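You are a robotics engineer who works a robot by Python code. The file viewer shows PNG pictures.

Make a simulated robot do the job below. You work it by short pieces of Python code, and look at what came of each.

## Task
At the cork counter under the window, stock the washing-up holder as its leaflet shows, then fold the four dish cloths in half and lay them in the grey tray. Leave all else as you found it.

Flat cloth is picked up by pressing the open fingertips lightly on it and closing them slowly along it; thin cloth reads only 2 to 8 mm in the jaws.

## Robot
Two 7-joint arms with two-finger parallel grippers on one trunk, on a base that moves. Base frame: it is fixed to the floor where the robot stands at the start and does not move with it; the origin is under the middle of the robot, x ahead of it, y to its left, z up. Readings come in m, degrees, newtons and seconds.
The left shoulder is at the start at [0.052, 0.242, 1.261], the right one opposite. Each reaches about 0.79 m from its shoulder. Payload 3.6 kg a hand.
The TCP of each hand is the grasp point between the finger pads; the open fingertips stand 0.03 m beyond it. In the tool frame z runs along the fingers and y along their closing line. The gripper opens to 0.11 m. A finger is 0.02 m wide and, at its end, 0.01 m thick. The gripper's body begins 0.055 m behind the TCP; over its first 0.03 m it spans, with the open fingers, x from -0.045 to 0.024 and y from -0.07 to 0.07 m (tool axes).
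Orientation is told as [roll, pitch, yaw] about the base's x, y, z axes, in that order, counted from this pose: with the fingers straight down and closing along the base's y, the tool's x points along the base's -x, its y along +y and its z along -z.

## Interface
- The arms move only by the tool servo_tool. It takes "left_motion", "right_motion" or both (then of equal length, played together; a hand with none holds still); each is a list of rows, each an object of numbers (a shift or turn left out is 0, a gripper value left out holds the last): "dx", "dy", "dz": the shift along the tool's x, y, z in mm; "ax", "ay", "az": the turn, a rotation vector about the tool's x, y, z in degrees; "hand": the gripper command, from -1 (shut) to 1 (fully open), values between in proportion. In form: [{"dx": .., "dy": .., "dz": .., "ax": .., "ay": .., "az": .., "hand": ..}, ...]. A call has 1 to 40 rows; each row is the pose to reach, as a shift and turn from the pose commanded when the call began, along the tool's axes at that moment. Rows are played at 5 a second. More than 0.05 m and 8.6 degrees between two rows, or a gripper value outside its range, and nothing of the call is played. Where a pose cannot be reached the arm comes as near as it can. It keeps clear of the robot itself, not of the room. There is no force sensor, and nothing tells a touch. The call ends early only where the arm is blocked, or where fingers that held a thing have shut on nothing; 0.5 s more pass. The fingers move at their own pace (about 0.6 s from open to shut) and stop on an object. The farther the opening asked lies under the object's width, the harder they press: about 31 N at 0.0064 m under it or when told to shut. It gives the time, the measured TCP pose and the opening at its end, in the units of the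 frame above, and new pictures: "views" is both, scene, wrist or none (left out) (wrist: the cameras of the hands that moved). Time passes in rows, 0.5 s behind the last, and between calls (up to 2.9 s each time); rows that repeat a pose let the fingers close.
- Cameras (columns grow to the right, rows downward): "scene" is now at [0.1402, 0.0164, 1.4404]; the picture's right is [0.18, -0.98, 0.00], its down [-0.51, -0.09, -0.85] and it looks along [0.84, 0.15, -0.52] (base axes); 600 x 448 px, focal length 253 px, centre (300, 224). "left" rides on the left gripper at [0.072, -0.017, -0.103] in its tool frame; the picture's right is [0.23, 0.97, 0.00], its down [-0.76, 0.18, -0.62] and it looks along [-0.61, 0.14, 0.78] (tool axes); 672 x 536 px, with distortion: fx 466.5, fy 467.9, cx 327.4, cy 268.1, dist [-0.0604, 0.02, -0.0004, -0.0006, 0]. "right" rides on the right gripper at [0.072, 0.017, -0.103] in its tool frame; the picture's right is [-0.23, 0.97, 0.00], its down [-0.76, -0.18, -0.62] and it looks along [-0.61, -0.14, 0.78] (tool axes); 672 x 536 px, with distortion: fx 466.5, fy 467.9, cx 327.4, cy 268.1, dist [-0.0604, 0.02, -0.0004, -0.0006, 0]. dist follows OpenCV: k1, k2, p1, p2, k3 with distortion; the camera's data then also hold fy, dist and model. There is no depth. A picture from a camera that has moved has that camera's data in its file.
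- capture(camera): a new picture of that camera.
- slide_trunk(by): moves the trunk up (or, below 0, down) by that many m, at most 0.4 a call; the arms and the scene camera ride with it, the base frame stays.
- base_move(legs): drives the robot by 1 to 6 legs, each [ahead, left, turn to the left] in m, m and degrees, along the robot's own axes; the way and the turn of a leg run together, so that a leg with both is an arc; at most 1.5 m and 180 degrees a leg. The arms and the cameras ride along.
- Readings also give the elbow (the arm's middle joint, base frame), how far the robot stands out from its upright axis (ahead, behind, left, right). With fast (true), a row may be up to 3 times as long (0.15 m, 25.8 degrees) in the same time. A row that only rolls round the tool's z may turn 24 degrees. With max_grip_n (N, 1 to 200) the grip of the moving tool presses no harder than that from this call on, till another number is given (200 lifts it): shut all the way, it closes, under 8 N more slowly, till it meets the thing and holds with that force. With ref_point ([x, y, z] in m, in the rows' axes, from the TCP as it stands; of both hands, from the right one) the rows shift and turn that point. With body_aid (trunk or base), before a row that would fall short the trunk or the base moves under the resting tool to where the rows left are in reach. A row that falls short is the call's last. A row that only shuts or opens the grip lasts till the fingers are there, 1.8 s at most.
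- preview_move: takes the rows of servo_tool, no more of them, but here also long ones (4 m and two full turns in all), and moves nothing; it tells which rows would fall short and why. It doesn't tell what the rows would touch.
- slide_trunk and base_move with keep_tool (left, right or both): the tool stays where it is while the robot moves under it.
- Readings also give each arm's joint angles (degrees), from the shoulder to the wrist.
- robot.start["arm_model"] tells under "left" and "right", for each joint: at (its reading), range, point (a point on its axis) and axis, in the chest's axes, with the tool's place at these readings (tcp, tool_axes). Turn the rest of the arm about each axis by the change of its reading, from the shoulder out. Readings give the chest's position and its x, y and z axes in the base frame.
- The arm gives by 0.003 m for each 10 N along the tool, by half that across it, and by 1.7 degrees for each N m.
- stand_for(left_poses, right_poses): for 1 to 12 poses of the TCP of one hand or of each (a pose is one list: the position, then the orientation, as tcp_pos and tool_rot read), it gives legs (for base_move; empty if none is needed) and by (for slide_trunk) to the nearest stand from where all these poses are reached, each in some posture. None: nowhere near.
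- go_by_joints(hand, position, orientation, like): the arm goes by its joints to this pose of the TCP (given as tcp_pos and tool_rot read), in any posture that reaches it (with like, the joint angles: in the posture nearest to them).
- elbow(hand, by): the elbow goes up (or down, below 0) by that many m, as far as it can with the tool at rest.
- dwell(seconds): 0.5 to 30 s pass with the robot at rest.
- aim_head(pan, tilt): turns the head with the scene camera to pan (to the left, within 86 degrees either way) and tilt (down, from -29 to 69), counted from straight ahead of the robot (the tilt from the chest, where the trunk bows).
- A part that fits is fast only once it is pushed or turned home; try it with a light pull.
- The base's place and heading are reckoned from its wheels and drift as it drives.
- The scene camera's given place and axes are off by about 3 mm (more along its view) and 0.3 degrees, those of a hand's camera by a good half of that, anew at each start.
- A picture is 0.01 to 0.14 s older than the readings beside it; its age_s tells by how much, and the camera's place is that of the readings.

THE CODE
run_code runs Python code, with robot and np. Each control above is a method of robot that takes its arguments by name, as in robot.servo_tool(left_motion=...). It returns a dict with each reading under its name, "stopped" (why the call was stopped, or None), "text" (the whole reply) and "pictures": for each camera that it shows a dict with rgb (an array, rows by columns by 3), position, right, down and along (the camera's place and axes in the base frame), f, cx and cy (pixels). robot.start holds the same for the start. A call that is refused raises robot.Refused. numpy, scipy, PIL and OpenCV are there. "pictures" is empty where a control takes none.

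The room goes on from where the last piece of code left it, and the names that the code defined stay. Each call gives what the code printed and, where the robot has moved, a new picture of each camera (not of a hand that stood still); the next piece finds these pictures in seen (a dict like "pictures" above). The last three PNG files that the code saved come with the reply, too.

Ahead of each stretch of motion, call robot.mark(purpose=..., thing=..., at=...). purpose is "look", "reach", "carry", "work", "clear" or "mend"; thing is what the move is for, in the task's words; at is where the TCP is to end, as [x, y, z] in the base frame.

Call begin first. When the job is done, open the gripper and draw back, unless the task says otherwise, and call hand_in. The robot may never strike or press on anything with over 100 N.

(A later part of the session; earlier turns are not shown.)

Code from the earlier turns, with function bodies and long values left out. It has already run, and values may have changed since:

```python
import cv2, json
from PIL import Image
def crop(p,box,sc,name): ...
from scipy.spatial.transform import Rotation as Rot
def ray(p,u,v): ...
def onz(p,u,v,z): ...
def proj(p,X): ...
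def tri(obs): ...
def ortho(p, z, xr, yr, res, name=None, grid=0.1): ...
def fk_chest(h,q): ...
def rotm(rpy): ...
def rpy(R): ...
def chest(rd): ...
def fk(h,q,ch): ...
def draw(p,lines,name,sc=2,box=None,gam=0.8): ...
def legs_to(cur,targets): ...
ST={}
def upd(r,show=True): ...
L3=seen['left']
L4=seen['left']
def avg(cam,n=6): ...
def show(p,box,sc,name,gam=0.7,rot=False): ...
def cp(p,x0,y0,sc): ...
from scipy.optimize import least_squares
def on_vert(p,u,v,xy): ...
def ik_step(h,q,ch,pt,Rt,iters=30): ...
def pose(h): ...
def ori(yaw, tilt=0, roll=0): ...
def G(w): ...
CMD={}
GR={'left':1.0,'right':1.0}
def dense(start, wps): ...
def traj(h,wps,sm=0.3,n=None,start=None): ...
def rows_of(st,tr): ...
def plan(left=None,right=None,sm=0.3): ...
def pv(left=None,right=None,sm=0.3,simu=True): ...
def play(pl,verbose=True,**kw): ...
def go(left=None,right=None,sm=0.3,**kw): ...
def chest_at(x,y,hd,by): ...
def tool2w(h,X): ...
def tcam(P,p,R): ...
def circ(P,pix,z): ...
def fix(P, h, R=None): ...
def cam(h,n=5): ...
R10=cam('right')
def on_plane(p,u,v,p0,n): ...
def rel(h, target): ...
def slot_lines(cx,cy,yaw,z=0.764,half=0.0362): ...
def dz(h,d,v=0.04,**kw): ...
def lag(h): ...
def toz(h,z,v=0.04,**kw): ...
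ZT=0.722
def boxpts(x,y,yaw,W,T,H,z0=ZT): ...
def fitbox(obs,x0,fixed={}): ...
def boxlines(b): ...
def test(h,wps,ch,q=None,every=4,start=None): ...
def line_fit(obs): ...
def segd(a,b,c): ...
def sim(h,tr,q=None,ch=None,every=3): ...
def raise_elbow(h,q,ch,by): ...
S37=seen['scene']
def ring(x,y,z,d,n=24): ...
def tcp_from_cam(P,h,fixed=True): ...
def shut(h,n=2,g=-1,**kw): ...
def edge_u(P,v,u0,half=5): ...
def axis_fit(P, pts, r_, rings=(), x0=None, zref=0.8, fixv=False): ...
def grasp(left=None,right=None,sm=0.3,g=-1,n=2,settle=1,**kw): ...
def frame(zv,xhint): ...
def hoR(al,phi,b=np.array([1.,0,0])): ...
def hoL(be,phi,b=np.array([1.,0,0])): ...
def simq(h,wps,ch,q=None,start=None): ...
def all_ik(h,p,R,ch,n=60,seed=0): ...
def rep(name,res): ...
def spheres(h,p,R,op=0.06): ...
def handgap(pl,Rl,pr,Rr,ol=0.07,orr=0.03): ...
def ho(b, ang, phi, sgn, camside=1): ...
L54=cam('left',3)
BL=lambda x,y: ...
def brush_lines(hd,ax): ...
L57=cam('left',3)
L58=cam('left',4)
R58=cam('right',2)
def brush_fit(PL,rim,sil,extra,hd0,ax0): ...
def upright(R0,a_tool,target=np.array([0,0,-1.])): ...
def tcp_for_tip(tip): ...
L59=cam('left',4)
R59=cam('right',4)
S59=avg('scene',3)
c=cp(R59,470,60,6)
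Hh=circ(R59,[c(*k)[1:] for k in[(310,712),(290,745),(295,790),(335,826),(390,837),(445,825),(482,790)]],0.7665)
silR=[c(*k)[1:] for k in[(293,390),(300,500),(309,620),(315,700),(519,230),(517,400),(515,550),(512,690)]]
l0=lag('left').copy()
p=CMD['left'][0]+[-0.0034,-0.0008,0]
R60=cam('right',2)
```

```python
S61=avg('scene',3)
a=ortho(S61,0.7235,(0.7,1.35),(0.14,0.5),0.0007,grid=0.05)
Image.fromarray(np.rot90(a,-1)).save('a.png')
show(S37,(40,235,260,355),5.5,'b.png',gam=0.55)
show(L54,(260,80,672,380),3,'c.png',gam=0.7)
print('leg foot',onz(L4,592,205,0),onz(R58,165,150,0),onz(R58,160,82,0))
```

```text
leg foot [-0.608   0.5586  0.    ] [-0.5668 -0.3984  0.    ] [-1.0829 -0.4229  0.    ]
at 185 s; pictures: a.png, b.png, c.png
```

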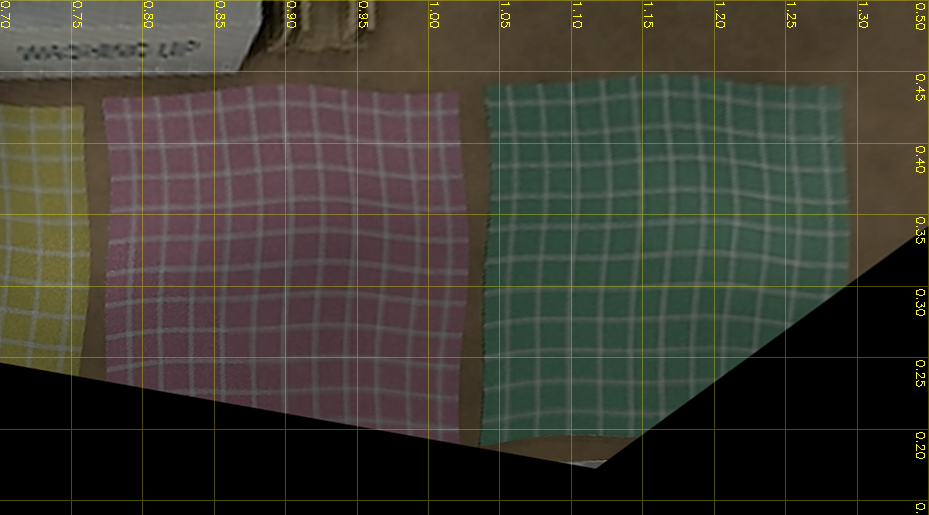

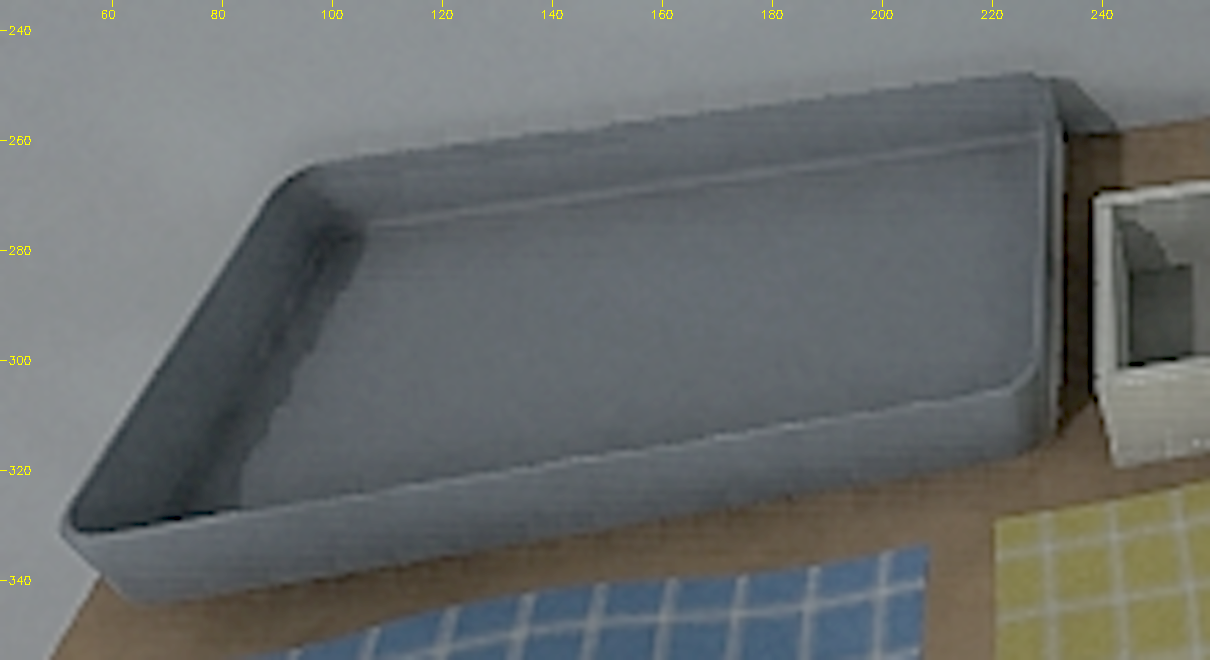

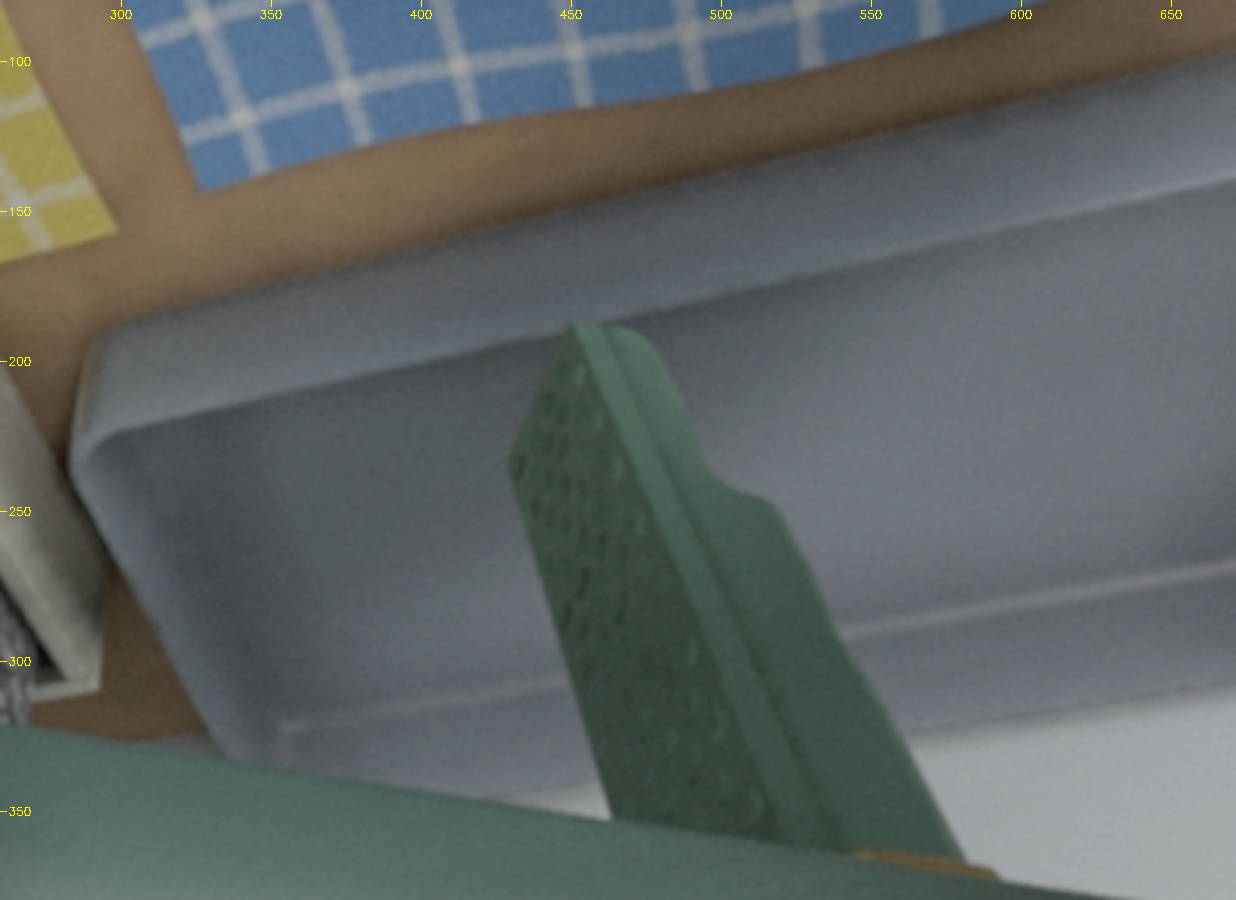

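```python
L54c=fix({k:v for k,v in L54.items()},'left')  # offset was not yet known when it was taken
sb_=cp(S37,40,235,5.5);lc=cp(L54c,260,80,3)
def lf(obs,x0):
    def res(v): return [(lambda X:X[1]-(v[0]+v[1]*(X[0]-0.38)))(onz(P,u,vv,v[2]))+(-0.004 if 'dist' not in P else 0) for P,u,vv in obs]
    o=least_squares(res,x0);return o.x.round(4),(o.fun*1000).round(1)
L3c=fix(L3,'left')
print('near rim',lf([sb_(250,508),sb_(950,398),lc(200,415),lc(1200,185),(L3c,260,208),(L3c,470,72)],[0.44,0.02,0.76]))
for z in(0.755,0.76,0.765):
    print(z,'near',onz(*lc(200,415),z),onz(*lc(1200,185),z),'far',onz(*lc(950,725),z),onz(*lc(1200,686),z),'S near',onz(*sb_(250,508),z),'S far',onz(*sb_(350,160),z),onz(*sb_(1000,76),z))
print('near bottom',onz(*lc(200,293),ZT),onz(*lc(1200,62),ZT),onz(*sb_(200,600),ZT),onz(*sb_(980,460),ZT))
for z in (0.725,0.728): print('far floor',z,onz(*lc(330,722),z),onz(*lc(1200,570),z),onz(*sb_(400,222),z),onz(*sb_(1000,140),z))
print('ends',onz(*sb_(160,380),0.76),onz(*sb_(1045,250),0.76),onz(*lc(150,630),0.76),'floor ends',onz(*sb_(270,350),0.726))
print('wall',onz(*cp(R10,130,0,3.2)(1150,700),0.76))
```

```text
near rim (array([0.4543, 0.0333, 0.752 ]), array([-0.6, -3.4,  2.2,  1.3,  1.2, -0.8]))
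0.755 near [0.4996 0.458  0.755 ] [0.3043 0.4506 0.755 ] far [0.3342 0.6185 0.755 ] [0.2716 0.6166 0.755 ] S near [0.287  0.4522 0.755 ] S far [0.2494 0.6133 0.755 ] [0.5022 0.6207 0.755 ]
0.76 near [0.498  0.4537 0.76  ] [0.3071 0.4465 0.76  ] far [0.3363 0.6107 0.76  ] [0.2752 0.6088 0.76  ] S near [0.291  0.4484 0.76  ] S far [0.2539 0.6074 0.76  ] [0.5035 0.6147 0.76  ]
0.765 near [0.4965 0.4494 0.765 ] [0.3099 0.4424 0.765 ] far [0.3385 0.6029 0.765 ] [0.2787 0.601  0.765 ] S near [0.295  0.4445 0.765 ] S far [0.2584 0.6015 0.765 ] [0.5048 0.6088 0.765 ]
near bottom [0.4986 0.4505 0.722 ] [0.2915 0.4473 0.722 ] [0.2609 0.4451 0.722 ] [0.5019 0.4543 0.722 ]
far floor 0.725 [0.507  0.6164 0.725 ] [0.2618 0.6065 0.725 ] [0.2586 0.6061 0.725 ] [0.4974 0.6132 0.725 ]
far floor 0.728 [0.5061 0.6123 0.728 ] [0.2638 0.6025 0.728 ] [0.2611 0.6029 0.728 ] [0.4982 0.61   0.728 ]
ends [0.2375 0.5053 0.76  ] [0.5272 0.5127 0.76  ] [0.5312 0.5192 0.76  ] floor ends [0.2384 0.5442 0.726 ]
wall [0.5265 0.6112 0.76  ]
at 185 s; pictures: none, as the robot has not moved
```

```python
def tip2tcp(tip,R): return np.array(tip)-0.03*R[:,2]
c0,C0=chest(ST);ch=(c0,C0)
def cloth_sim(xc,bx_pick,bx_tray,dy=0,qs=None,starts=None,chz=None,rmax=58):
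    base=chz or ch
    chp=(base[0]+[bx_pick-0.711,dy,0],base[1]);cht=(base[0]+[bx_tray-0.711,dy,0],base[1])
    out={}
    for h,sg in(('left',-1),('right',1)):
        x=xc+sg*0.105;R0_=ori(2,0)
        q,e=rep(h+' pinch',simq(h,[dict(p=[x,0.31,0.86],R=R0_),dict(p=[x,0.307,0.752])],chp,qs[h] if qs else None,starts[h] if starts else None))
        q,e=rep(h+' lift ',simq(h,[dict(p=[x,0.33,0.905])],chp,q,e))
        e=(e[0]+[bx_tray-bx_pick,0,0],e[1]);xt=0.382+sg*0.105
        R1=ori(2,0,rmax);R2=ori(2,0,28)
        q,e=rep(h+' over ',simq(h,[dict(p=tip2tcp([xt,0.45,0.875],ori(2,0,30)),R=ori(2,0,30)),dict(p=tip2tcp([xt,0.575,0.845],R1),R=R1)],cht,q,e))
        q,e=rep(h+' drape',simq(h,[dict(p=tip2tcp([xt,0.49,0.74],R2),R=R2)],cht,q,e))
        q,e=rep(h+' up   ',simq(h,[dict(p=[xt,0.42,0.85],R=ori(2,0,10))],cht,q,e))
        out[h]=(q,e)
    return out
o=cloth_sim(0.898,0.711,0.50)
print('yellow')
o2=cloth_sim(0.633,0.50,0.50,qs={h:o[h][0] for h in o},starts={h:o[h][1] for h in o})
print('blue')
o3=cloth_sim(0.365,0.50,0.50,qs={h:o2[h][0] for h in o},starts={h:o2[h][1] for h in o})
```

```text
left pinch [ 101.   -5.  -88.   97.  118. -116.   50.] err 0.000 marg [ 55.  17.  59.  46.  31.  45. 119.] elb [0.5  0.33 0.93] wr [0.79 0.31 0.94] zmin 0.93 post 0.60 11
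left lift  [ 122.   -5.  -79.   90.  143. -124.   50.] err 0.000 marg [ 48.  18.  60.  47.  21.  40. 121.] elb [0.51 0.33 1.04] wr [0.79 0.33 1.09] zmin 0.93 post 0.61 6
left over  [ 81.  42. -57. 116.  53. -97.  -1.] err 0.000 marg [ 48.  20.  68.  20.  22.  35. 122.] elb [0.05 0.24 0.87] wr [0.28 0.39 0.96] zmin 0.87 post 0.79 14
left drape [  80.   43.  -60.  116.   84. -112.    7.] err 0.000 marg [ 89.  65.  87.  27.  80.  52. 165.] elb [0.05 0.23 0.87] wr [0.28 0.39 0.93] zmin 0.87 post 0.97 6
left up    [ 101.   46.  -66.  115.  127. -130.   23.] err 0.000 marg [ 69.  66.  81.  28.  37.  34. 149.] elb [0.04 0.25 0.95] wr [0.28 0.39 1.04] zmin 0.87 post 0.97 5
right pinch [  99.   78.  -86.  136. -131.  104.  -64.] err 0.000 marg [57. 62. 61.  7. 33. 43. 92.] elb [1.24 0.14 0.96] wr [1.   0.31 0.94] zmin 0.96 post 0.22 14
right lift  [ 121.   72.  -77.  128. -123.  133.  -81.] err 0.000 marg [49. 70. 62.  8. 34. 31. 91.] elb [1.23 0.17 1.01] wr [1.   0.33 1.1 ] zmin 0.97 post 0.25 6
right over  [ 128.   12. -113.  101. -164.   87.  -10.] err 0.000 marg [42. 35. 34. 15.  0. 32. 94.] elb [0.76 0.34 1.06] wr [0.49 0.39 0.96] zmin 1.01 post 0.37 14
right drape [ 104.   15.  -90.  101. -160.  106.  -37.] err 0.000 marg [ 44.  36.  36.  42.   0.  58. 135.] elb [0.78 0.34 0.94] wr [0.49 0.39 0.93] zmin 0.94 post 0.50 6
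right up    [ 108.   13.  -76.  100. -148.  128.  -52.] err 0.000 marg [ 62.  36.  59.  43.   5.  36. 120.] elb [0.77 0.35 0.97] wr [0.49 0.39 1.04] zmin 0.94 post 0.50 5
yellow
left pinch [  98.    5.  -86.  108.  119. -120.   52.] err 0.000 marg [ 56.  28.  61.  27.  27.  33. 117.] elb [0.24 0.33 0.91] wr [0.53 0.31 0.94] zmin 0.91 post 0.81 12
left lift  [ 120.    4.  -78.  100.  145. -126.   52.] err 0.000 marg [ 50.  27.  62.  36.  19.  38. 119.] elb [0.24 0.33 1.04] wr [0.53 0.33 1.09] zmin 0.92 post 0.81 6
left over  [ 78.  40. -52. 116.  52. -99.  -4.] err 0.000 marg [ 50.  30.  69.  20.  20.  31. 120.] elb [0.06 0.24 0.86] wr [0.28 0.39 0.96] zmin 0.86 post 0.83 12
left drape [  75.   41.  -54.  116.   83. -116.    6.] err 0.000 marg [ 92.  63.  93.  27.  81.  48. 166.] elb [0.05 0.23 0.85] wr [0.28 0.39 0.93] zmin 0.85 post 0.97 6
left up    [  98.   45.  -63.  115.  129. -134.   25.] err 0.000 marg [ 72.  65.  84.  28.  35.  30. 147.] elb [0.04 0.25 0.94] wr [0.28 0.39 1.04] zmin 0.86 post 0.97 5
right pinch [  84.   66.  -69.  137. -140.  117.  -60.] err 0.000 marg [ 62.  38.  71.   6.  17.  30. 107.] elb [1.   0.19 0.92] wr [0.74 0.31 0.94] zmin 0.92 post 0.38 12
right lift  [ 111.   61.  -64.  129. -129.  141.  -74.] err 0.000 marg [59. 82. 79.  7. 25. 23. 98.] elb [0.99 0.22 0.99] wr [0.74 0.33 1.1 ] zmin 0.93 post 0.38 6
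right over  [ 128.   12. -113.  101. -164.   87.  -10.] err 0.000 marg [ 42.  35.  34.  15.   0.  24. 100.] elb [0.76 0.34 1.06] wr [0.49 0.39 0.96] zmin 0.99 post 0.43 12
right drape [ 104.   15.  -90.  101. -160.  106.  -37.] err 0.000 marg [ 44.  36.  36.  42.   0.  58. 135.] elb [0.78 0.34 0.94] wr [0.49 0.39 0.93] zmin 0.94 post 0.50 6
right up    [ 108.   13.  -76.  100. -148.  128.  -52.] err 0.000 marg [ 62.  36.  59.  43.   5.  36. 120.] elb [0.77 0.35 0.97] wr [0.49 0.39 1.04] zmin 0.94 post 0.50 5
blue
left pinch [  81.   56.  -65.  134.  121. -125.   27.] err 0.000 marg [ 66.  69.  80.  10.  20.  30. 138.] elb [0.   0.19 0.9 ] wr [0.26 0.31 0.94] zmin 0.90 post 0.97 7
left lift  [ 114.   54.  -70.  125.  156. -136.   36.] err 0.000 marg [ 56.  77.  77.  10.   8.  28. 136.] elb [0.01 0.22 1.  ] wr [0.26 0.33 1.09] zmin 0.90 post 0.97 6
left over  [  71.   35.  -42.  116.   50. -102.  -10.] err 0.000 marg [ 57.  58.  79.  19.  10.  25. 136.] elb [0.08 0.23 0.82] wr [0.28 0.39 0.96] zmin 0.82 post 0.97 10
left drape [  67.   36.  -43.  116.   83. -126.    4.] err 0.000 marg [100.  58. 104.  27.  81.  38. 163.] elb [0.08 0.22 0.81] wr [0.28 0.39 0.93] zmin 0.81 post 0.97 6
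left up    [  93.   43.  -57.  115.  132. -142.   30.] err 0.000 marg [ 77.  59.  90.  28.  32.  22. 142.] elb [0.05 0.25 0.92] wr [0.28 0.39 1.04] zmin 0.82 post 0.97 5
right pinch [  93.   11.  -80.  113. -151.  128.  -37.] err 0.000 marg [ 62.  32.  67.  30.  13.  27. 121.] elb [0.75 0.33 0.89] wr [0.47 0.31 0.94] zmin 0.89 post 0.50 7
right lift  [ 112.    8.  -69.  106. -140.  142.  -47.] err 0.000 marg [ 58.  31.  68.  31.  14.  22. 125.] elb [0.74 0.35 0.99] wr [0.47 0.33 1.1 ] zmin 0.89 post 0.50 6
right over  [ 128.   12. -113.  101. -164.   87.  -10.] err 0.000 marg [ 42.  32.  34.  35.   0.  23. 124.] elb [0.76 0.34 1.06] wr [0.49 0.39 0.96] zmin 1.00 post 0.50 10
right drape [ 104.   15.  -90.  101. -160.  106.  -37.] err 0.000 marg [ 44.  36.  36.  42.   0.  58. 135.] elb [0.78 0.34 0.94] wr [0.49 0.39 0.93] zmin 0.94 post 0.50 6
right up    [ 108.   13.  -76.  100. -148.  128.  -52.] err 0.000 marg [ 62.  36.  59.  43.   5.  36. 120.] elb [0.77 0.35 0.97] wr [0.49 0.39 1.04] zmin 0.94 post 0.50 5
at 185 s; pictures: none, as the robot has not moved
```

```python
for by,f,pit in((-0.2,0.100,14.5),(-0.15,0.079,12.1)):
    Cz=Rot.from_euler('ZY',[92,pit],degrees=True).as_matrix();cz=np.array([0.711-0.035*f,-0.121+f,1.262+by])
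    print('=====',by)
    o=cloth_sim(0.898,0.711,0.48,chz=(cz,Cz))
    print('yellow')
    o2=cloth_sim(0.633,0.48,0.48,qs={h:o[h][0] for h in o},starts={h:o[h][1] for h in o},chz=(cz,Cz))
```

```text
===== -0.2
left pinch [  85.   -4.  -92.   89.  106. -108.   37.] err 0.000 marg [ 71.  15.  55.  52.  43.  51. 129.] elb [0.5  0.28 0.96] wr [0.79 0.31 0.94] zmin 0.96 post 0.60 11
left lift  [ 105.   -4.  -84.   88.  130. -118.   42.] err 0.000 marg [ 65.  19.  56.  54.  34.  46. 130.] elb [0.51 0.3  1.06] wr [0.79 0.33 1.09] zmin 0.96 post 0.61 6
left over  [ 77.  39. -72. 105.  40. -82.   3.] err 0.000 marg [ 65.  21.  63.  25.  35.  45. 130.] elb [0.05 0.22 0.95] wr [0.28 0.39 0.96] zmin 0.95 post 0.80 13
left drape [ 75.  40. -74. 103.  71. -93.   0.] err 0.000 marg [ 93.  62.  73.  39.  93.  71. 170.] elb [0.05 0.21 0.94] wr [0.28 0.39 0.93] zmin 0.94 post 0.98 6
left up    [  90.   42.  -75.  108.  110. -115.   11.] err 0.000 marg [ 80.  63.  72.  36.  54.  49. 161.] elb [0.04 0.23 1.  ] wr [0.28 0.39 1.04] zmin 0.94 post 0.98 5
right pinch [  91.   70.  -99.  126. -133.   90.  -59.] err 0.000 marg [65. 67. 48. 15. 31. 60. 82.] elb [1.23 0.14 1.02] wr [1.   0.31 0.94] zmin 1.02 post 0.21 14
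right lift  [ 112.   70.  -91.  125. -122.  115.  -73.] err 0.000 marg [58. 75. 49. 17. 32. 49. 99.] elb [1.23 0.15 1.07] wr [1.   0.33 1.1 ] zmin 1.03 post 0.24 6
right over  [ 119.    8. -127.   94. -164.   74.    5.] err 0.000 marg [ 51.  31.  20.  18.   0.  51. 102.] elb [0.72 0.31 1.12] wr [0.49 0.39 0.96] zmin 1.07 post 0.36 13
right drape [  94.   15. -100.   92. -155.   88.  -31.] err 0.000 marg [ 53.  32.  23.  50.   0.  76. 141.] elb [0.76 0.31 1.  ] wr [0.49 0.39 0.93] zmin 1.00 post 0.51 6
right up    [ 102.   17.  -90.   96. -136.  106.  -44.] err 0.000 marg [ 68.  39.  49.  48.  11.  58. 128.] elb [0.77 0.32 1.04] wr [0.49 0.39 1.04] zmin 1.00 post 0.51 5
yellow
left pinch [  85.    3.  -91.   95.  106. -110.   38.] err 0.000 marg [ 71.  26.  56.  34.  41.  47. 128.] elb [0.24 0.28 0.95] wr [0.53 0.31 0.94] zmin 0.95 post 0.81 12
left lift  [ 105.    2.  -84.   94.  131. -119.   43.] err 0.000 marg [ 65.  25.  57.  47.  33.  45. 129.] elb [0.24 0.3  1.06] wr [0.53 0.33 1.09] zmin 0.96 post 0.81 6
left over  [ 76.  39. -71. 105.  40. -82.   2.] err 0.000 marg [ 65.  27.  63.  25.  34.  44. 130.] elb [0.05 0.22 0.94] wr [0.28 0.39 0.96] zmin 0.94 post 0.83 12
left drape [ 74.  39. -73. 103.  71. -94.   0.] err 0.000 marg [ 94.  62.  74.  39.  93.  70. 170.] elb [0.05 0.21 0.93] wr [0.28 0.39 0.93] zmin 0.93 post 0.98 6
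left up    [  89.   42.  -74.  108.  110. -116.   11.] err 0.000 marg [ 81.  63.  73.  36.  54.  48. 161.] elb [0.04 0.23 1.  ] wr [0.28 0.39 1.04] zmin 0.94 post 0.98 5
right pinch [  89.   65.  -96.  127. -136.   93.  -54.] err 0.000 marg [ 68.  42.  51.  14.  28.  56. 113.] elb [0.98 0.17 1.01] wr [0.74 0.31 0.94] zmin 1.01 post 0.37 12
right lift  [ 110.   65.  -88.  126. -123.  115.  -67.] err 0.000 marg [ 60.  81.  51.  16.  29.  49. 105.] elb [0.98 0.17 1.07] wr [0.74 0.33 1.1 ] zmin 1.02 post 0.37 6
right over  [ 119.    8. -127.   94. -164.   74.    5.] err 0.000 marg [ 51.  31.  20.  18.   0.  50. 108.] elb [0.72 0.31 1.12] wr [0.49 0.39 0.96] zmin 1.07 post 0.39 12
right drape [  94.   15. -100.   92. -155.   88.  -31.] err 0.000 marg [ 53.  32.  23.  50.   0.  76. 141.] elb [0.76 0.31 1.  ] wr [0.49 0.39 0.93] zmin 1.00 post 0.51 6
right up    [ 102.   17.  -90.   96. -136.  106.  -44.] err 0.000 marg [ 68.  39.  49.  48.  11.  58. 128.] elb [0.77 0.32 1.04] wr [0.49 0.39 1.04] zmin 1.00 post 0.51 5
===== -0.15
left pinch [  77.   -5.  -93.   79.   98. -103.   28.] err 0.000 marg [ 80.  12.  54.  51.  52.  54. 136.] elb [0.51 0.25 0.98] wr [0.79 0.31 0.94] zmin 0.98 post 0.60 11
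left lift  [  96.   -4.  -86.   83.  122. -115.   36.] err 0.000 marg [ 74.  18.  55.  60.  42.  49. 136.] elb [0.51 0.28 1.08] wr [0.79 0.33 1.09] zmin 0.98 post 0.61 6
left over  [ 73.  36. -77.  95.  32. -72.   3.] err 0.000 marg [ 74.  21.  61.  31.  43.  49. 136.] elb [0.06 0.2  0.99] wr [0.28 0.39 0.96] zmin 0.99 post 0.80 13
left drape [ 72.  36. -80.  93.  64. -81.  -4.] err 0.000 marg [ 97.  59.  67.  48. 100.  83. 168.] elb [0.07 0.2  0.98] wr [0.28 0.39 0.93] zmin 0.98 post 0.98 6
left up    [  84.   40.  -79.  101.  101. -105.    3.] err 0.000 marg [ 86.  60.  67.  43.  63.  59. 168.] elb [0.05 0.21 1.04] wr [0.28 0.39 1.04] zmin 0.98 post 0.98 5
right pinch [  89.   64. -107.  117. -132.   79.  -55.] err 0.000 marg [68. 71. 40. 21. 32. 71. 75.] elb [1.21 0.15 1.06] wr [1.   0.31 0.94] zmin 1.06 post 0.20 14
right lift  [ 109.   67. -101.  121. -122.  102.  -69.] err 0.000 marg [ 61.  80.  40.  23.  33.  62. 103.] elb [1.22 0.14 1.12] wr [1.   0.33 1.1 ] zmin 1.07 post 0.23 6
right over  [ 112.    2. -134.   84. -164.   66.   13.] err 0.000 marg [ 58.  25.  13.  23.   0.  63. 106.] elb [0.7  0.3  1.14] wr [0.49 0.39 0.96] zmin 1.10 post 0.36 13
right drape [  90.   12. -106.   81. -151.   76.  -27.] err 0.000 marg [ 60.  27.  16.  59.   0.  88. 145.] elb [0.74 0.29 1.04] wr [0.49 0.39 0.93] zmin 1.04 post 0.50 6
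right up    [  99.   15.  -99.   89. -131.   93.  -41.] err 0.000 marg [ 71.  35.  42.  55.  15.  71. 131.] elb [0.76 0.3  1.09] wr [0.49 0.39 1.04] zmin 1.04 post 0.50 5
yellow
left pinch [  78.    2.  -93.   86.   98. -103.   29.] err 0.000 marg [ 79.  25.  54.  41.  50.  53. 136.] elb [0.25 0.25 0.98] wr [0.53 0.31 0.94] zmin 0.98 post 0.81 12
left lift  [  97.    2.  -86.   90.  122. -115.   36.] err 0.000 marg [ 73.  25.  55.  53.  42.  49. 136.] elb [0.24 0.28 1.08] wr [0.53 0.33 1.09] zmin 0.98 post 0.81 6
left over  [ 74.  37. -77.  95.  32. -71.   3.] err 0.000 marg [ 74.  27.  61.  30.  43.  49. 136.] elb [0.06 0.2  0.99] wr [0.28 0.39 0.96] zmin 0.99 post 0.83 12
left drape [ 73.  36. -80.  93.  64. -81.  -4.] err 0.000 marg [ 96.  59.  67.  48. 100.  83. 168.] elb [0.07 0.2  0.98] wr [0.28 0.39 0.93] zmin 0.98 post 0.98 6
left up    [  85.   40.  -80.  101.  101. -105.    3.] err 0.000 marg [ 85.  60.  67.  43.  63.  59. 168.] elb [0.05 0.21 1.04] wr [0.28 0.39 1.04] zmin 0.99 post 0.98 5
right pinch [  90.   59. -109.  117. -133.   80.  -50.] err 0.000 marg [ 67.  40.  38.  20.  31.  70. 117.] elb [0.97 0.17 1.06] wr [0.74 0.31 0.94] zmin 1.06 post 0.38 12
right lift  [ 110.   62. -102.  121. -120.  101.  -62.] err 0.000 marg [ 60.  83.  39.  22.  32.  63. 110.] elb [0.97 0.17 1.13] wr [0.74 0.33 1.1 ] zmin 1.07 post 0.38 6
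right over  [ 112.    2. -134.   84. -164.   66.   13.] err 0.000 marg [ 58.  25.  13.  23.   0.  64. 113.] elb [0.7  0.3  1.14] wr [0.49 0.39 0.96] zmin 1.11 post 0.39 12
right drape [  90.   12. -106.   81. -151.   76.  -27.] err 0.000 marg [ 60.  27.  16.  59.   0.  88. 145.] elb [0.74 0.29 1.04] wr [0.49 0.39 0.93] zmin 1.04 post 0.50 6
right up    [  99.   15.  -99.   89. -131.   93.  -41.] err 0.000 marg [ 71.  35.  42.  55.  15.  71. 131.] elb [0.76 0.3  1.09] wr [0.49 0.39 1.04] zmin 1.04 post 0.50 5
at 185 s; pictures: none, as the robot has not moved
```

```python
p,Rc=CMD['left']
robot.mark(purpose='clear',thing='brush',at=[0.81,0.45,0.90])
r=go(left=[dict(p=p+[0,0,0.0025],g=G(0.062),t=0.3),dict(t=0.3),dict(p=p+[0,0,0.0025]-0.045*Rc[:,2],v=0.1),dict(p=[0.80,0.42,0.895],v=0.12)],sm=0.25)
robot.mark(purpose='reach',thing='pink dish cloth',at=[0.79,0.307,0.752])
r=upd(robot.slide_trunk(by=0.07,keep_tool='both'),False);CMD.clear();print(r['stopped'],ST['chest position'])
r=upd(robot.aim_head(pan=-14,tilt=42),False)
S62=avg('scene',4);L62=cam('left',2)
a=ortho(S62,0.7235,(0.7,1.35),(0.14,0.5),0.0007,grid=0.05)
Image.fromarray(np.rot90(a,-1)).save('a.png')
R0_=ori(2,0)
wL=[dict(p=[0.794,0.315,0.83],R=R0_,g=G(0.056),v=0.12)]
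wR=[dict(p=[1.002,0.315,0.83],R=R0_,g=G(0.056),v=0.12)]
pv(left=wL,right=wR)
pl=plan(wL,wR);print([round(handgap(a[0],a[1],b[0],b[1],0.056,0.056),3) for a,b in zip(pl['left'][1],pl['right'][1])])
```

```text
left tcp [0.7996 0.4212 0.8952] err mm [-0.4  1.2  0.2] rot err [ 0.3 -0.1  0.2] grip 0.0619 
    q [112.1, 3.3, -75.2, 95.1, 106.2, -103.3, 70.8] elbow [0.4608, 0.3351, 0.993]
t 187.3 chest [0.7028, 0.0119, 0.9909] stands [0.59, 0.32, 0.3, 0.61]
None [0.7039, -0.0202, 1.0608]
left 11 rows
0 p [0.8   0.418 0.894] q [ 98.   3. -78.  90.  96. -97.  61.] err 0.000 elb [0.46 0.3  1.01] wr [0.74 0.36 1.07]
3 p [0.798 0.386 0.874] q [  98.    2.  -81.   91.  104. -102.   54.] err 0.000 elb [0.47 0.3  1.01] wr [0.75 0.35 1.06]
6 p [0.796 0.35  0.852] q [  98.   -1.  -84.   91.  112. -108.   47.] err 0.000 elb [0.49 0.3  1.01] wr [0.77 0.34 1.04]
9 p [0.794 0.318 0.832] q [  98.   -4.  -88.   90.  118. -113.   42.] err 0.000 elb [0.5  0.3  1.01] wr [0.79 0.32 1.02]
10 p [0.794 0.315 0.83 ] q [  98.   -4.  -88.   90.  119. -113.   41.] err 0.000 elb [0.51 0.3  1.01] wr [0.79 0.32 1.02]
least distance to shelf post 0.609
right 11 rows
0 p [0.961 0.378 0.944] q [ 94.  80. -84. 106. -46.  69. -90.] err 0.000 elb [1.24 0.1  1.04] wr [1.14 0.36 1.02]
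3 p [0.974 0.358 0.908] q [100.  80. -86. 111. -72.  76. -80.] err 0.000 elb [1.24 0.1  1.05] wr [1.11 0.35 1.04]
6 p [0.987 0.337 0.87 ] q [104.  78. -90. 119. -98.  86. -72.] err 0.000 elb [1.24 0.11 1.05] wr [1.06 0.34 1.04]
9 p [1.    0.317 0.834] q [ 107.   73.  -97.  127. -123.   99.  -66.] err 0.000 elb [1.23 0.13 1.05] wr [1.01 0.32 1.02]
10 p [1.002 0.315 0.83 ] q [ 107.   72.  -98.  128. -126.  101.  -65.] err 0.000 elb [1.23 0.14 1.05] wr [1.   0.31 1.02]
least distance to shelf post 0.210
every row is in reach
[np.float64(0.069), np.float64(0.077), np.float64(0.086), np.float64(0.095), np.float64(0.106), np.float64(0.089), np.float64(0.071), np.float64(0.053), np.float64(0.036), np.float64(0.023), np.float64(0.019)]
at 190 s; pictures: scene, left, a.png
```

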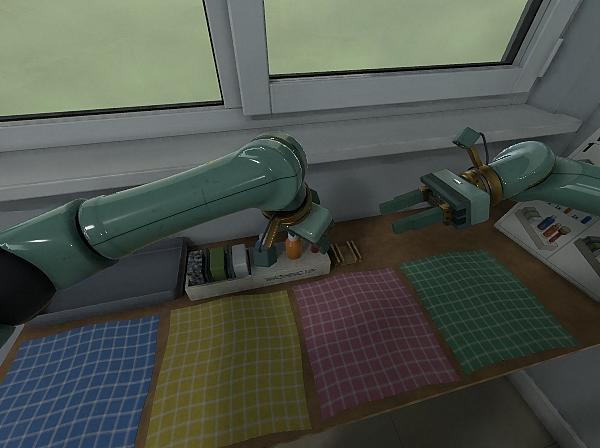

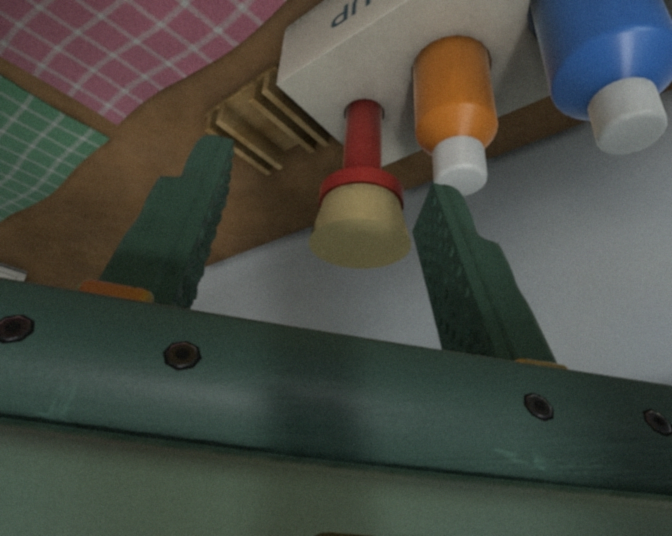

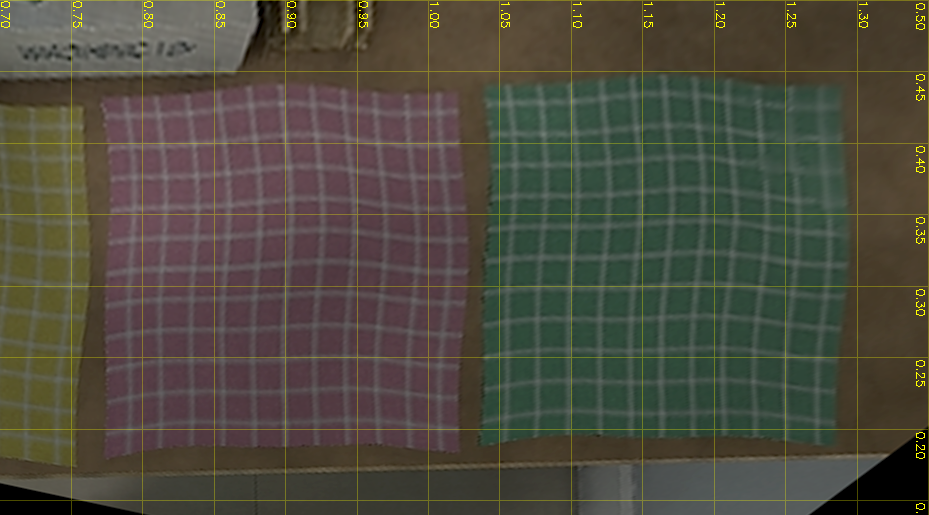

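```python
r=go(left=wL,right=wR)
L63=cam('left',3);R63=cam('right',3)
def ortho_top(P,xr,yr,res=0.0005,z=0.7235,grid=0.02):
    # x to the right, y up
    xs=np.arange(xr[0],xr[1],res);ys=np.arange(yr[1],yr[0],-res);XX,YY=np.meshgrid(xs,ys)
    Pw=np.c_[XX.ravel(),YY.ravel(),np.full(XX.size,z)];uv=proj(P,Pw)
    dd=Pw-P['position'];uv[dd@P['along']<(0.62 if 'dist' in P else 0.4)*np.linalg.norm(dd,axis=1)]=-100
    im=cv2.remap(P['rgb'],uv[:,0].reshape(XX.shape).astype(np.float32),uv[:,1].reshape(XX.shape).astype(np.float32),cv2.INTER_CUBIC)
    im=np.clip(255*(im/255.)**0.65,0,255).astype(np.uint8).copy()
    for x in np.arange(np.ceil(xr[0]/grid),xr[1]/grid)*grid:
        c_=int(round((x-xr[0])/res));cv2.line(im,(c_,0),(c_,8),(255,255,0),1)
        if round(x/grid)%2==0: cv2.putText(im,'%.2f'%x,(c_-14,20),0,0.38,(255,255,0),1)
    for y in np.arange(np.ceil(yr[0]/grid),yr[1]/grid)*grid:
        r_=int(round((yr[1]-y)/res));cv2.line(im,(0,r_),(8,r_),(255,255,0),1);cv2.putText(im,'%.2f'%y,(10,r_+4),0,0.38,(255,255,0),1)
    return im
Image.fromarray(np.hstack([ortho_top(L63,(0.72,1.0),(0.15,0.47)),ortho_top(R63,(0.9,1.18),(0.15,0.47))])).save('a.png')
```

```text
left tcp [0.7935 0.3152 0.8296] err mm [-0.5  0.2 -0.4] rot err [0.1 0.  0. ] grip 0.0558 
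    q [98.5, -4.4, -88.5, 90.2, 118.8, -112.5, 41.2] elbow [0.5041, 0.298, 1.0138]
right tcp [1.0016 0.316  0.8298] err mm [-0.4  1.  -0.2] rot err [0.2 0.2 0.2] grip 0.0558 
    q [104.5, 72.4, -95.2, 128.1, -126.5, 101.9, -66.0] elbow [1.229, 0.1369, 1.0491]
t 192.8 chest [0.7038, -0.0205, 1.0609] stands [0.5, 0.32, 0.3, 0.6]
at 193 s; pictures: scene, right, left, a.png
```

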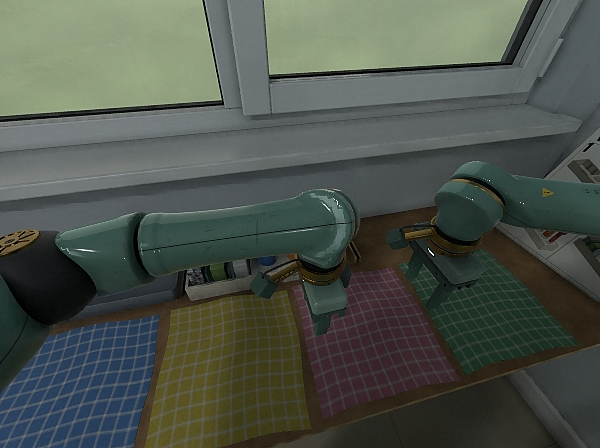

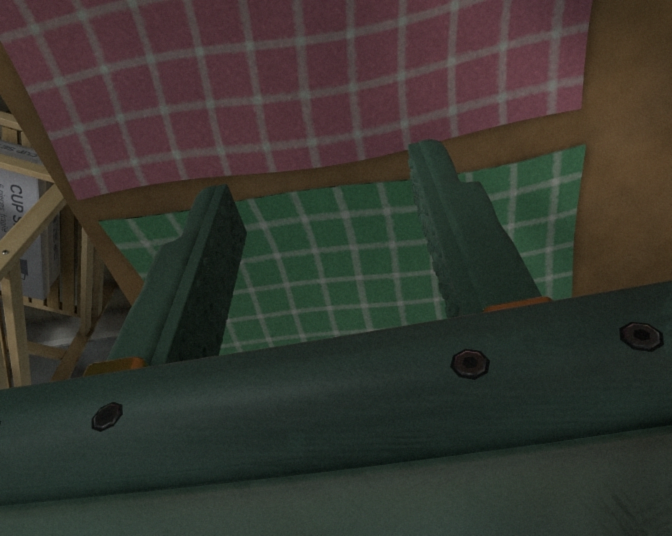

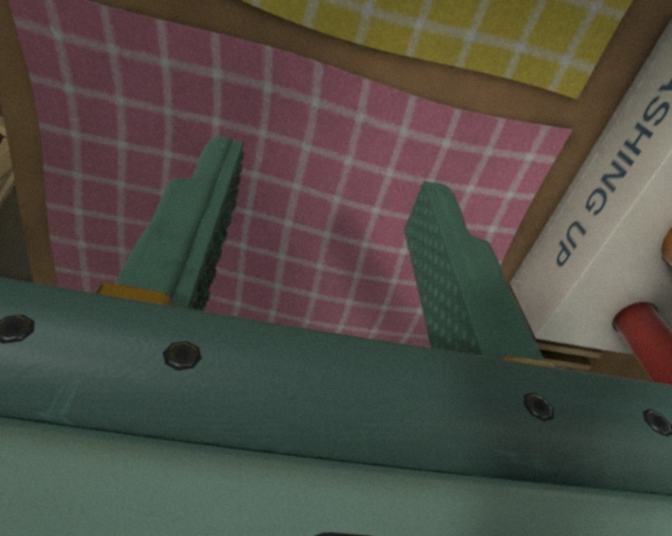

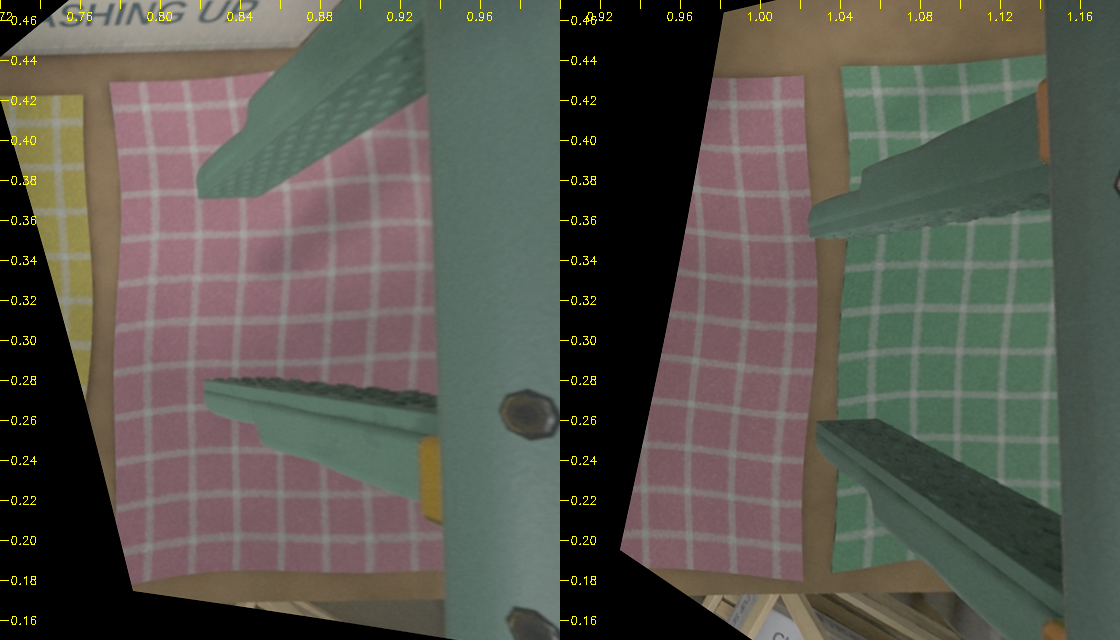

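```python
R0_=ori(1,0)
pl0=rel('left',[0.795,0.3042,0.762]);pr0=rel('right',[1.010,0.306,0.762])
r=go(left=[dict(p=pl0,R=R0_,v=0.09),dict(p=pl0+[0,0,-0.0115],v=0.025)],right=[dict(p=pr0,R=R0_,v=0.09),dict(p=pr0+[0,0,-0.0115],v=0.025)],sm=0.25)
L64=cam('left',1);R64=cam('right',1)
```

```text
left tcp [0.795  0.3042 0.7538] err mm [-0.5  0.2  2.9] rot err [-0.1  0.1  0.1] grip 0.0558 
    q [88.0, -4.8, -92.0, 88.0, 106.5, -108.2, 37.1] elbow [0.507, 0.284, 0.958]
right tcp [1.0097 0.3056 0.7524] err mm [-0.7  0.6  1.7] rot err [0.2 0.2 0.3] grip 0.0558 
    q [95.7, 72.1, -101.7, 125.6, -131.7, 88.2, -59.3] elbow [1.229, 0.135, 1.0279]
t 194.5 chest [0.7036, -0.0217, 1.0615] stands [0.49, 0.32, 0.3, 0.6]
at 195 s; pictures: scene, right, left
```

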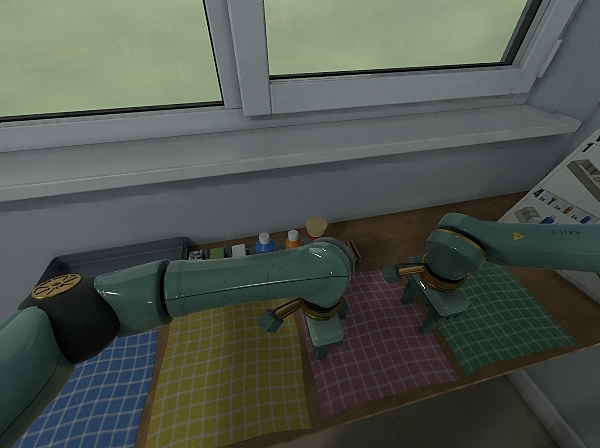

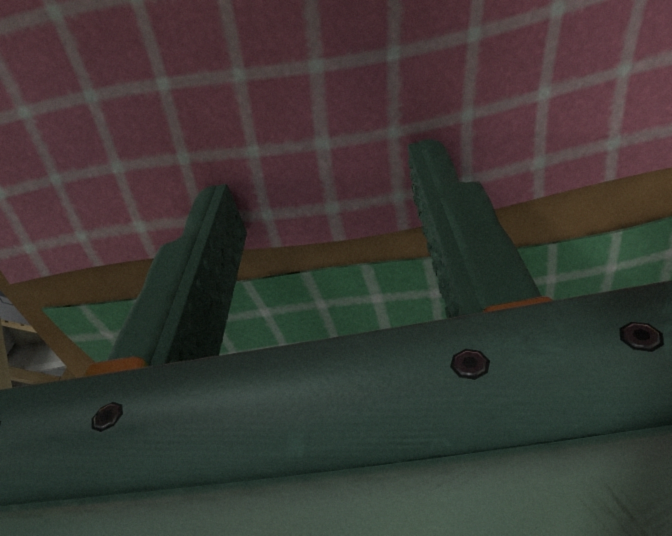

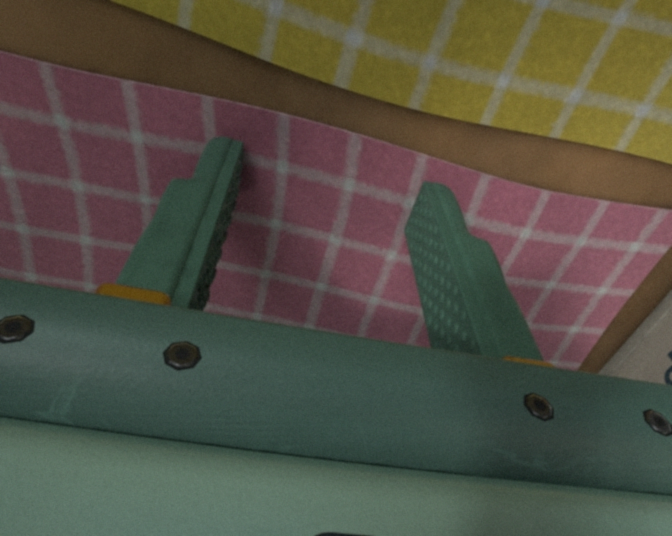

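```python
def pinch(hands,w0=0.056,step=0.0052,dzs=None):
    ws=list(np.arange(w0-step,0.0125,-step));rows={}
    for h in hands:
        d=(dzs or {}).get(h,0.0);R=CMD[h][1];v=R.T@np.array([0,0,d])*1000
        rows[h+'_motion']=[dict(dx=v[0],dy=v[1],dz=v[2],hand=G(w_)) for w_ in ws]+[dict(dx=v[0],dy=v[1],dz=v[2],hand=-1)]*2
        CMD[h]=(CMD[h][0]+[0,0,d],R);GR[h]=-1
    r=robot.servo_tool(**rows);upd(r,False)
    for h in hands: print(h,'grip',r[h+'_grip_width'],pose(h)[0],(lag(h)*1000).round(1))
    print(r['time'],r['stopped']);return r
robot.mark(purpose='work',thing='pink dish cloth',at=[0.795,0.304,0.753])
r=pinch(['left','right'],dzs={'left':0.0008})
L65=cam('left',2);R65=cam('right',2)
```

```text
left grip 0.0439 [0.7952 0.3043 0.754 ] [-0.3  0.3  2.3]
right grip 0.0466 [1.0094 0.3053 0.7526] [-1.   0.3  1.9]
196.0 stopped in row 2 (left hand): the held thing left the tool; the commanded pose is now the measured one
at 196 s; pictures: scene, right, left
```

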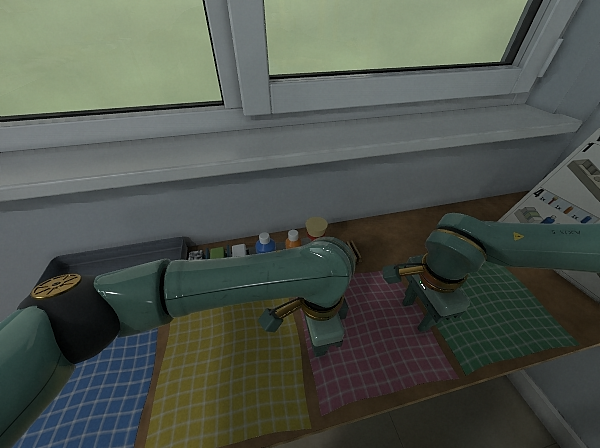

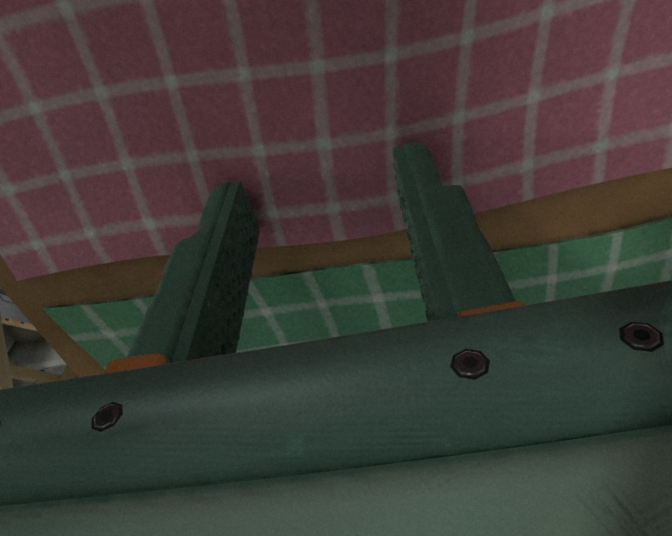

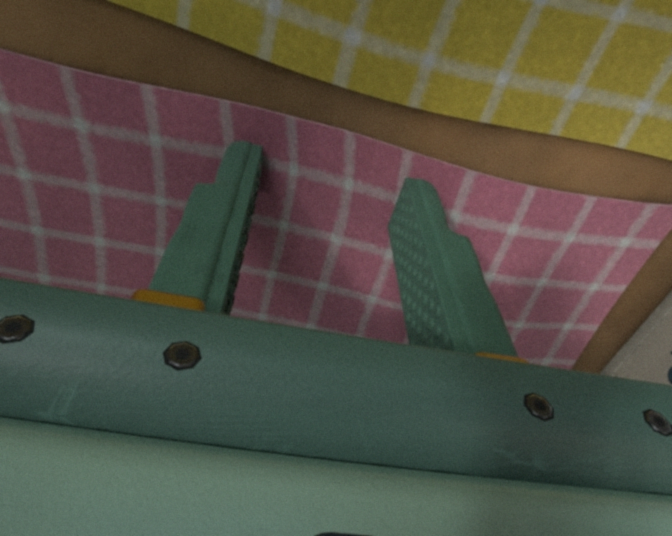

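```python
def pinch(hands,step=0.0052,press=0.002,fresh=True):
    for attempt in range(4):
        rows={};n=0
        W={h:list(np.arange(ST[h+'_grip_width']-step,0.0125,-step)) for h in hands};n=max(len(v) for v in W.values())
        for h in hands:
            if h not in CMD:
                CMD[h]=pose(h);d=-press
            else: d=0
            R=CMD[h][1];v=R.T@np.array([0,0,d])*1000
            ws=np.linspace(ST[h+'_grip_width'],0.014,n+1)[1:] if n else []
            rows[h+'_motion']=[dict(dx=v[0],dy=v[1],dz=v[2],hand=G(w_)) for w_ in ws]+[dict(dx=v[0],dy=v[1],dz=v[2],hand=-1)]*2
            CMD[h]=(CMD[h][0]+[0,0,d],R);GR[h]=-1
        r=robot.servo_tool(**rows);upd(r,False)
        for h in hands: print(h,'grip',r[h+'_grip_width'],pose(h)[0],(lag(h)*1000).round(1))
        print(r['time'],r['stopped'])
        if not r['stopped']: break
        for h in hands: CMD.pop(h,None)
        if 'left the tool' not in r['stopped']: break
    return r
CMD.clear()
r=pinch(['left','right'])
L65=cam('left',2);R65=cam('right',2)
```

```text
left grip 0.0044 [0.7954 0.3042 0.7539] [ 0.2 -0.1  1.9]
right grip 0.0034 [1.0089 0.305  0.7523] [-0.5 -0.3  1.7]
202.8 None
at 203 s; pictures: scene, right, left
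```

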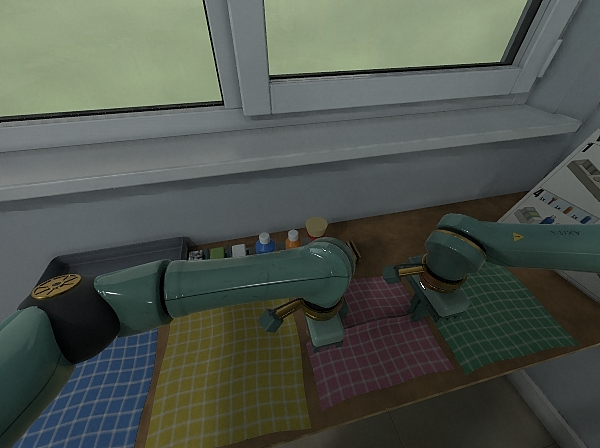

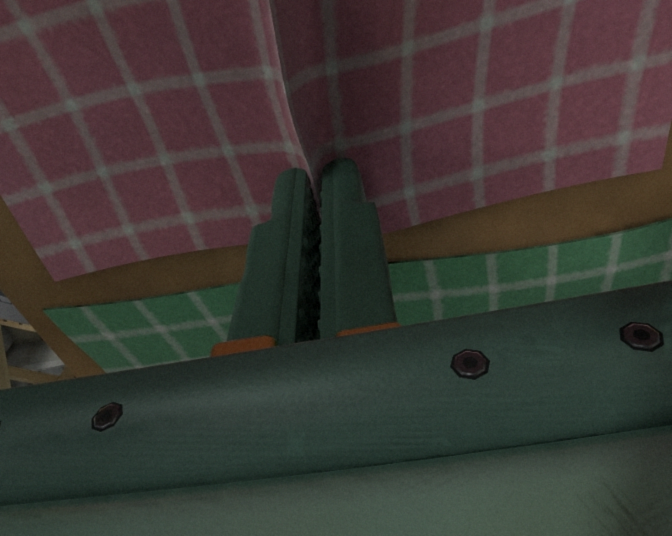

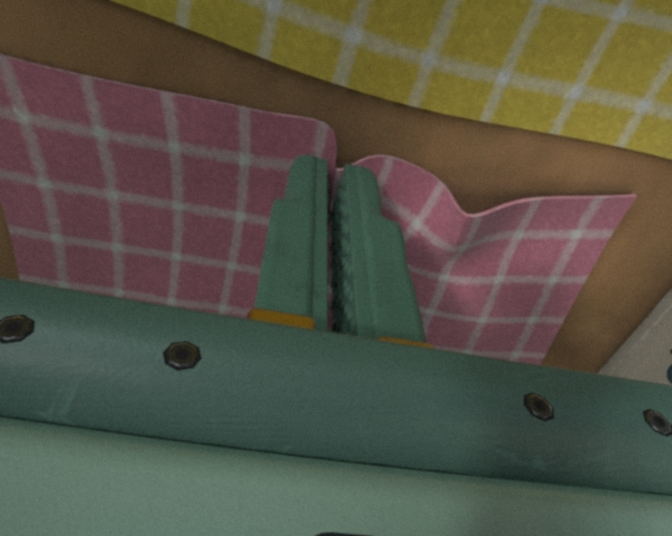

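```python
Image.fromarray(np.hstack([show(L65,(200,90,520,330),2,None),show(R65,(200,60,520,300),2,None)])).save('b.png')
robot.mark(purpose='work',thing='pink dish cloth',at=[0.794,0.305,0.90])
pl0=CMD['left'][0].copy();pr0=CMD['right'][0].copy()
r=go(left=[dict(p=pl0+[0,0,0.03],v=0.06),dict(p=pl0+[-0.001,0,0.15],v=0.1)],right=[dict(p=pr0+[0,0,0.03],v=0.06),dict(p=pr0+[0.001,0,0.1515],v=0.1)])
L66=cam('left',2);R66=cam('right',2);S66=avg('scene',2)
show(S66,(260,200,520,400),4,'a.png')
```

```text
left tcp [0.7945 0.3046 0.9014] err mm [ 0.3  0.3 -0.6] rot err [ 0.1 -0.2 -0.2] grip 0.0017 
    q [108.0, -4.7, -84.8, 92.1, 130.8, -116.5, 44.5] elbow [0.506, 0.3, 1.066]
right tcp [1.0101 0.3056 0.9018] err mm [-0.3  0.3 -0.3] rot err [-0.   0.2  0.1] grip 0.0024 
    q [114.2, 75.1, -90.5, 129.9, -122.1, 114.9, -72.6] elbow [1.2351, 0.1231, 1.069]
t 205.5 chest [0.704, -0.0201, 1.0604] stands [0.5, 0.32, 0.3, 0.6]
at 206 s; pictures: scene, right, left, b.png, a.png
```

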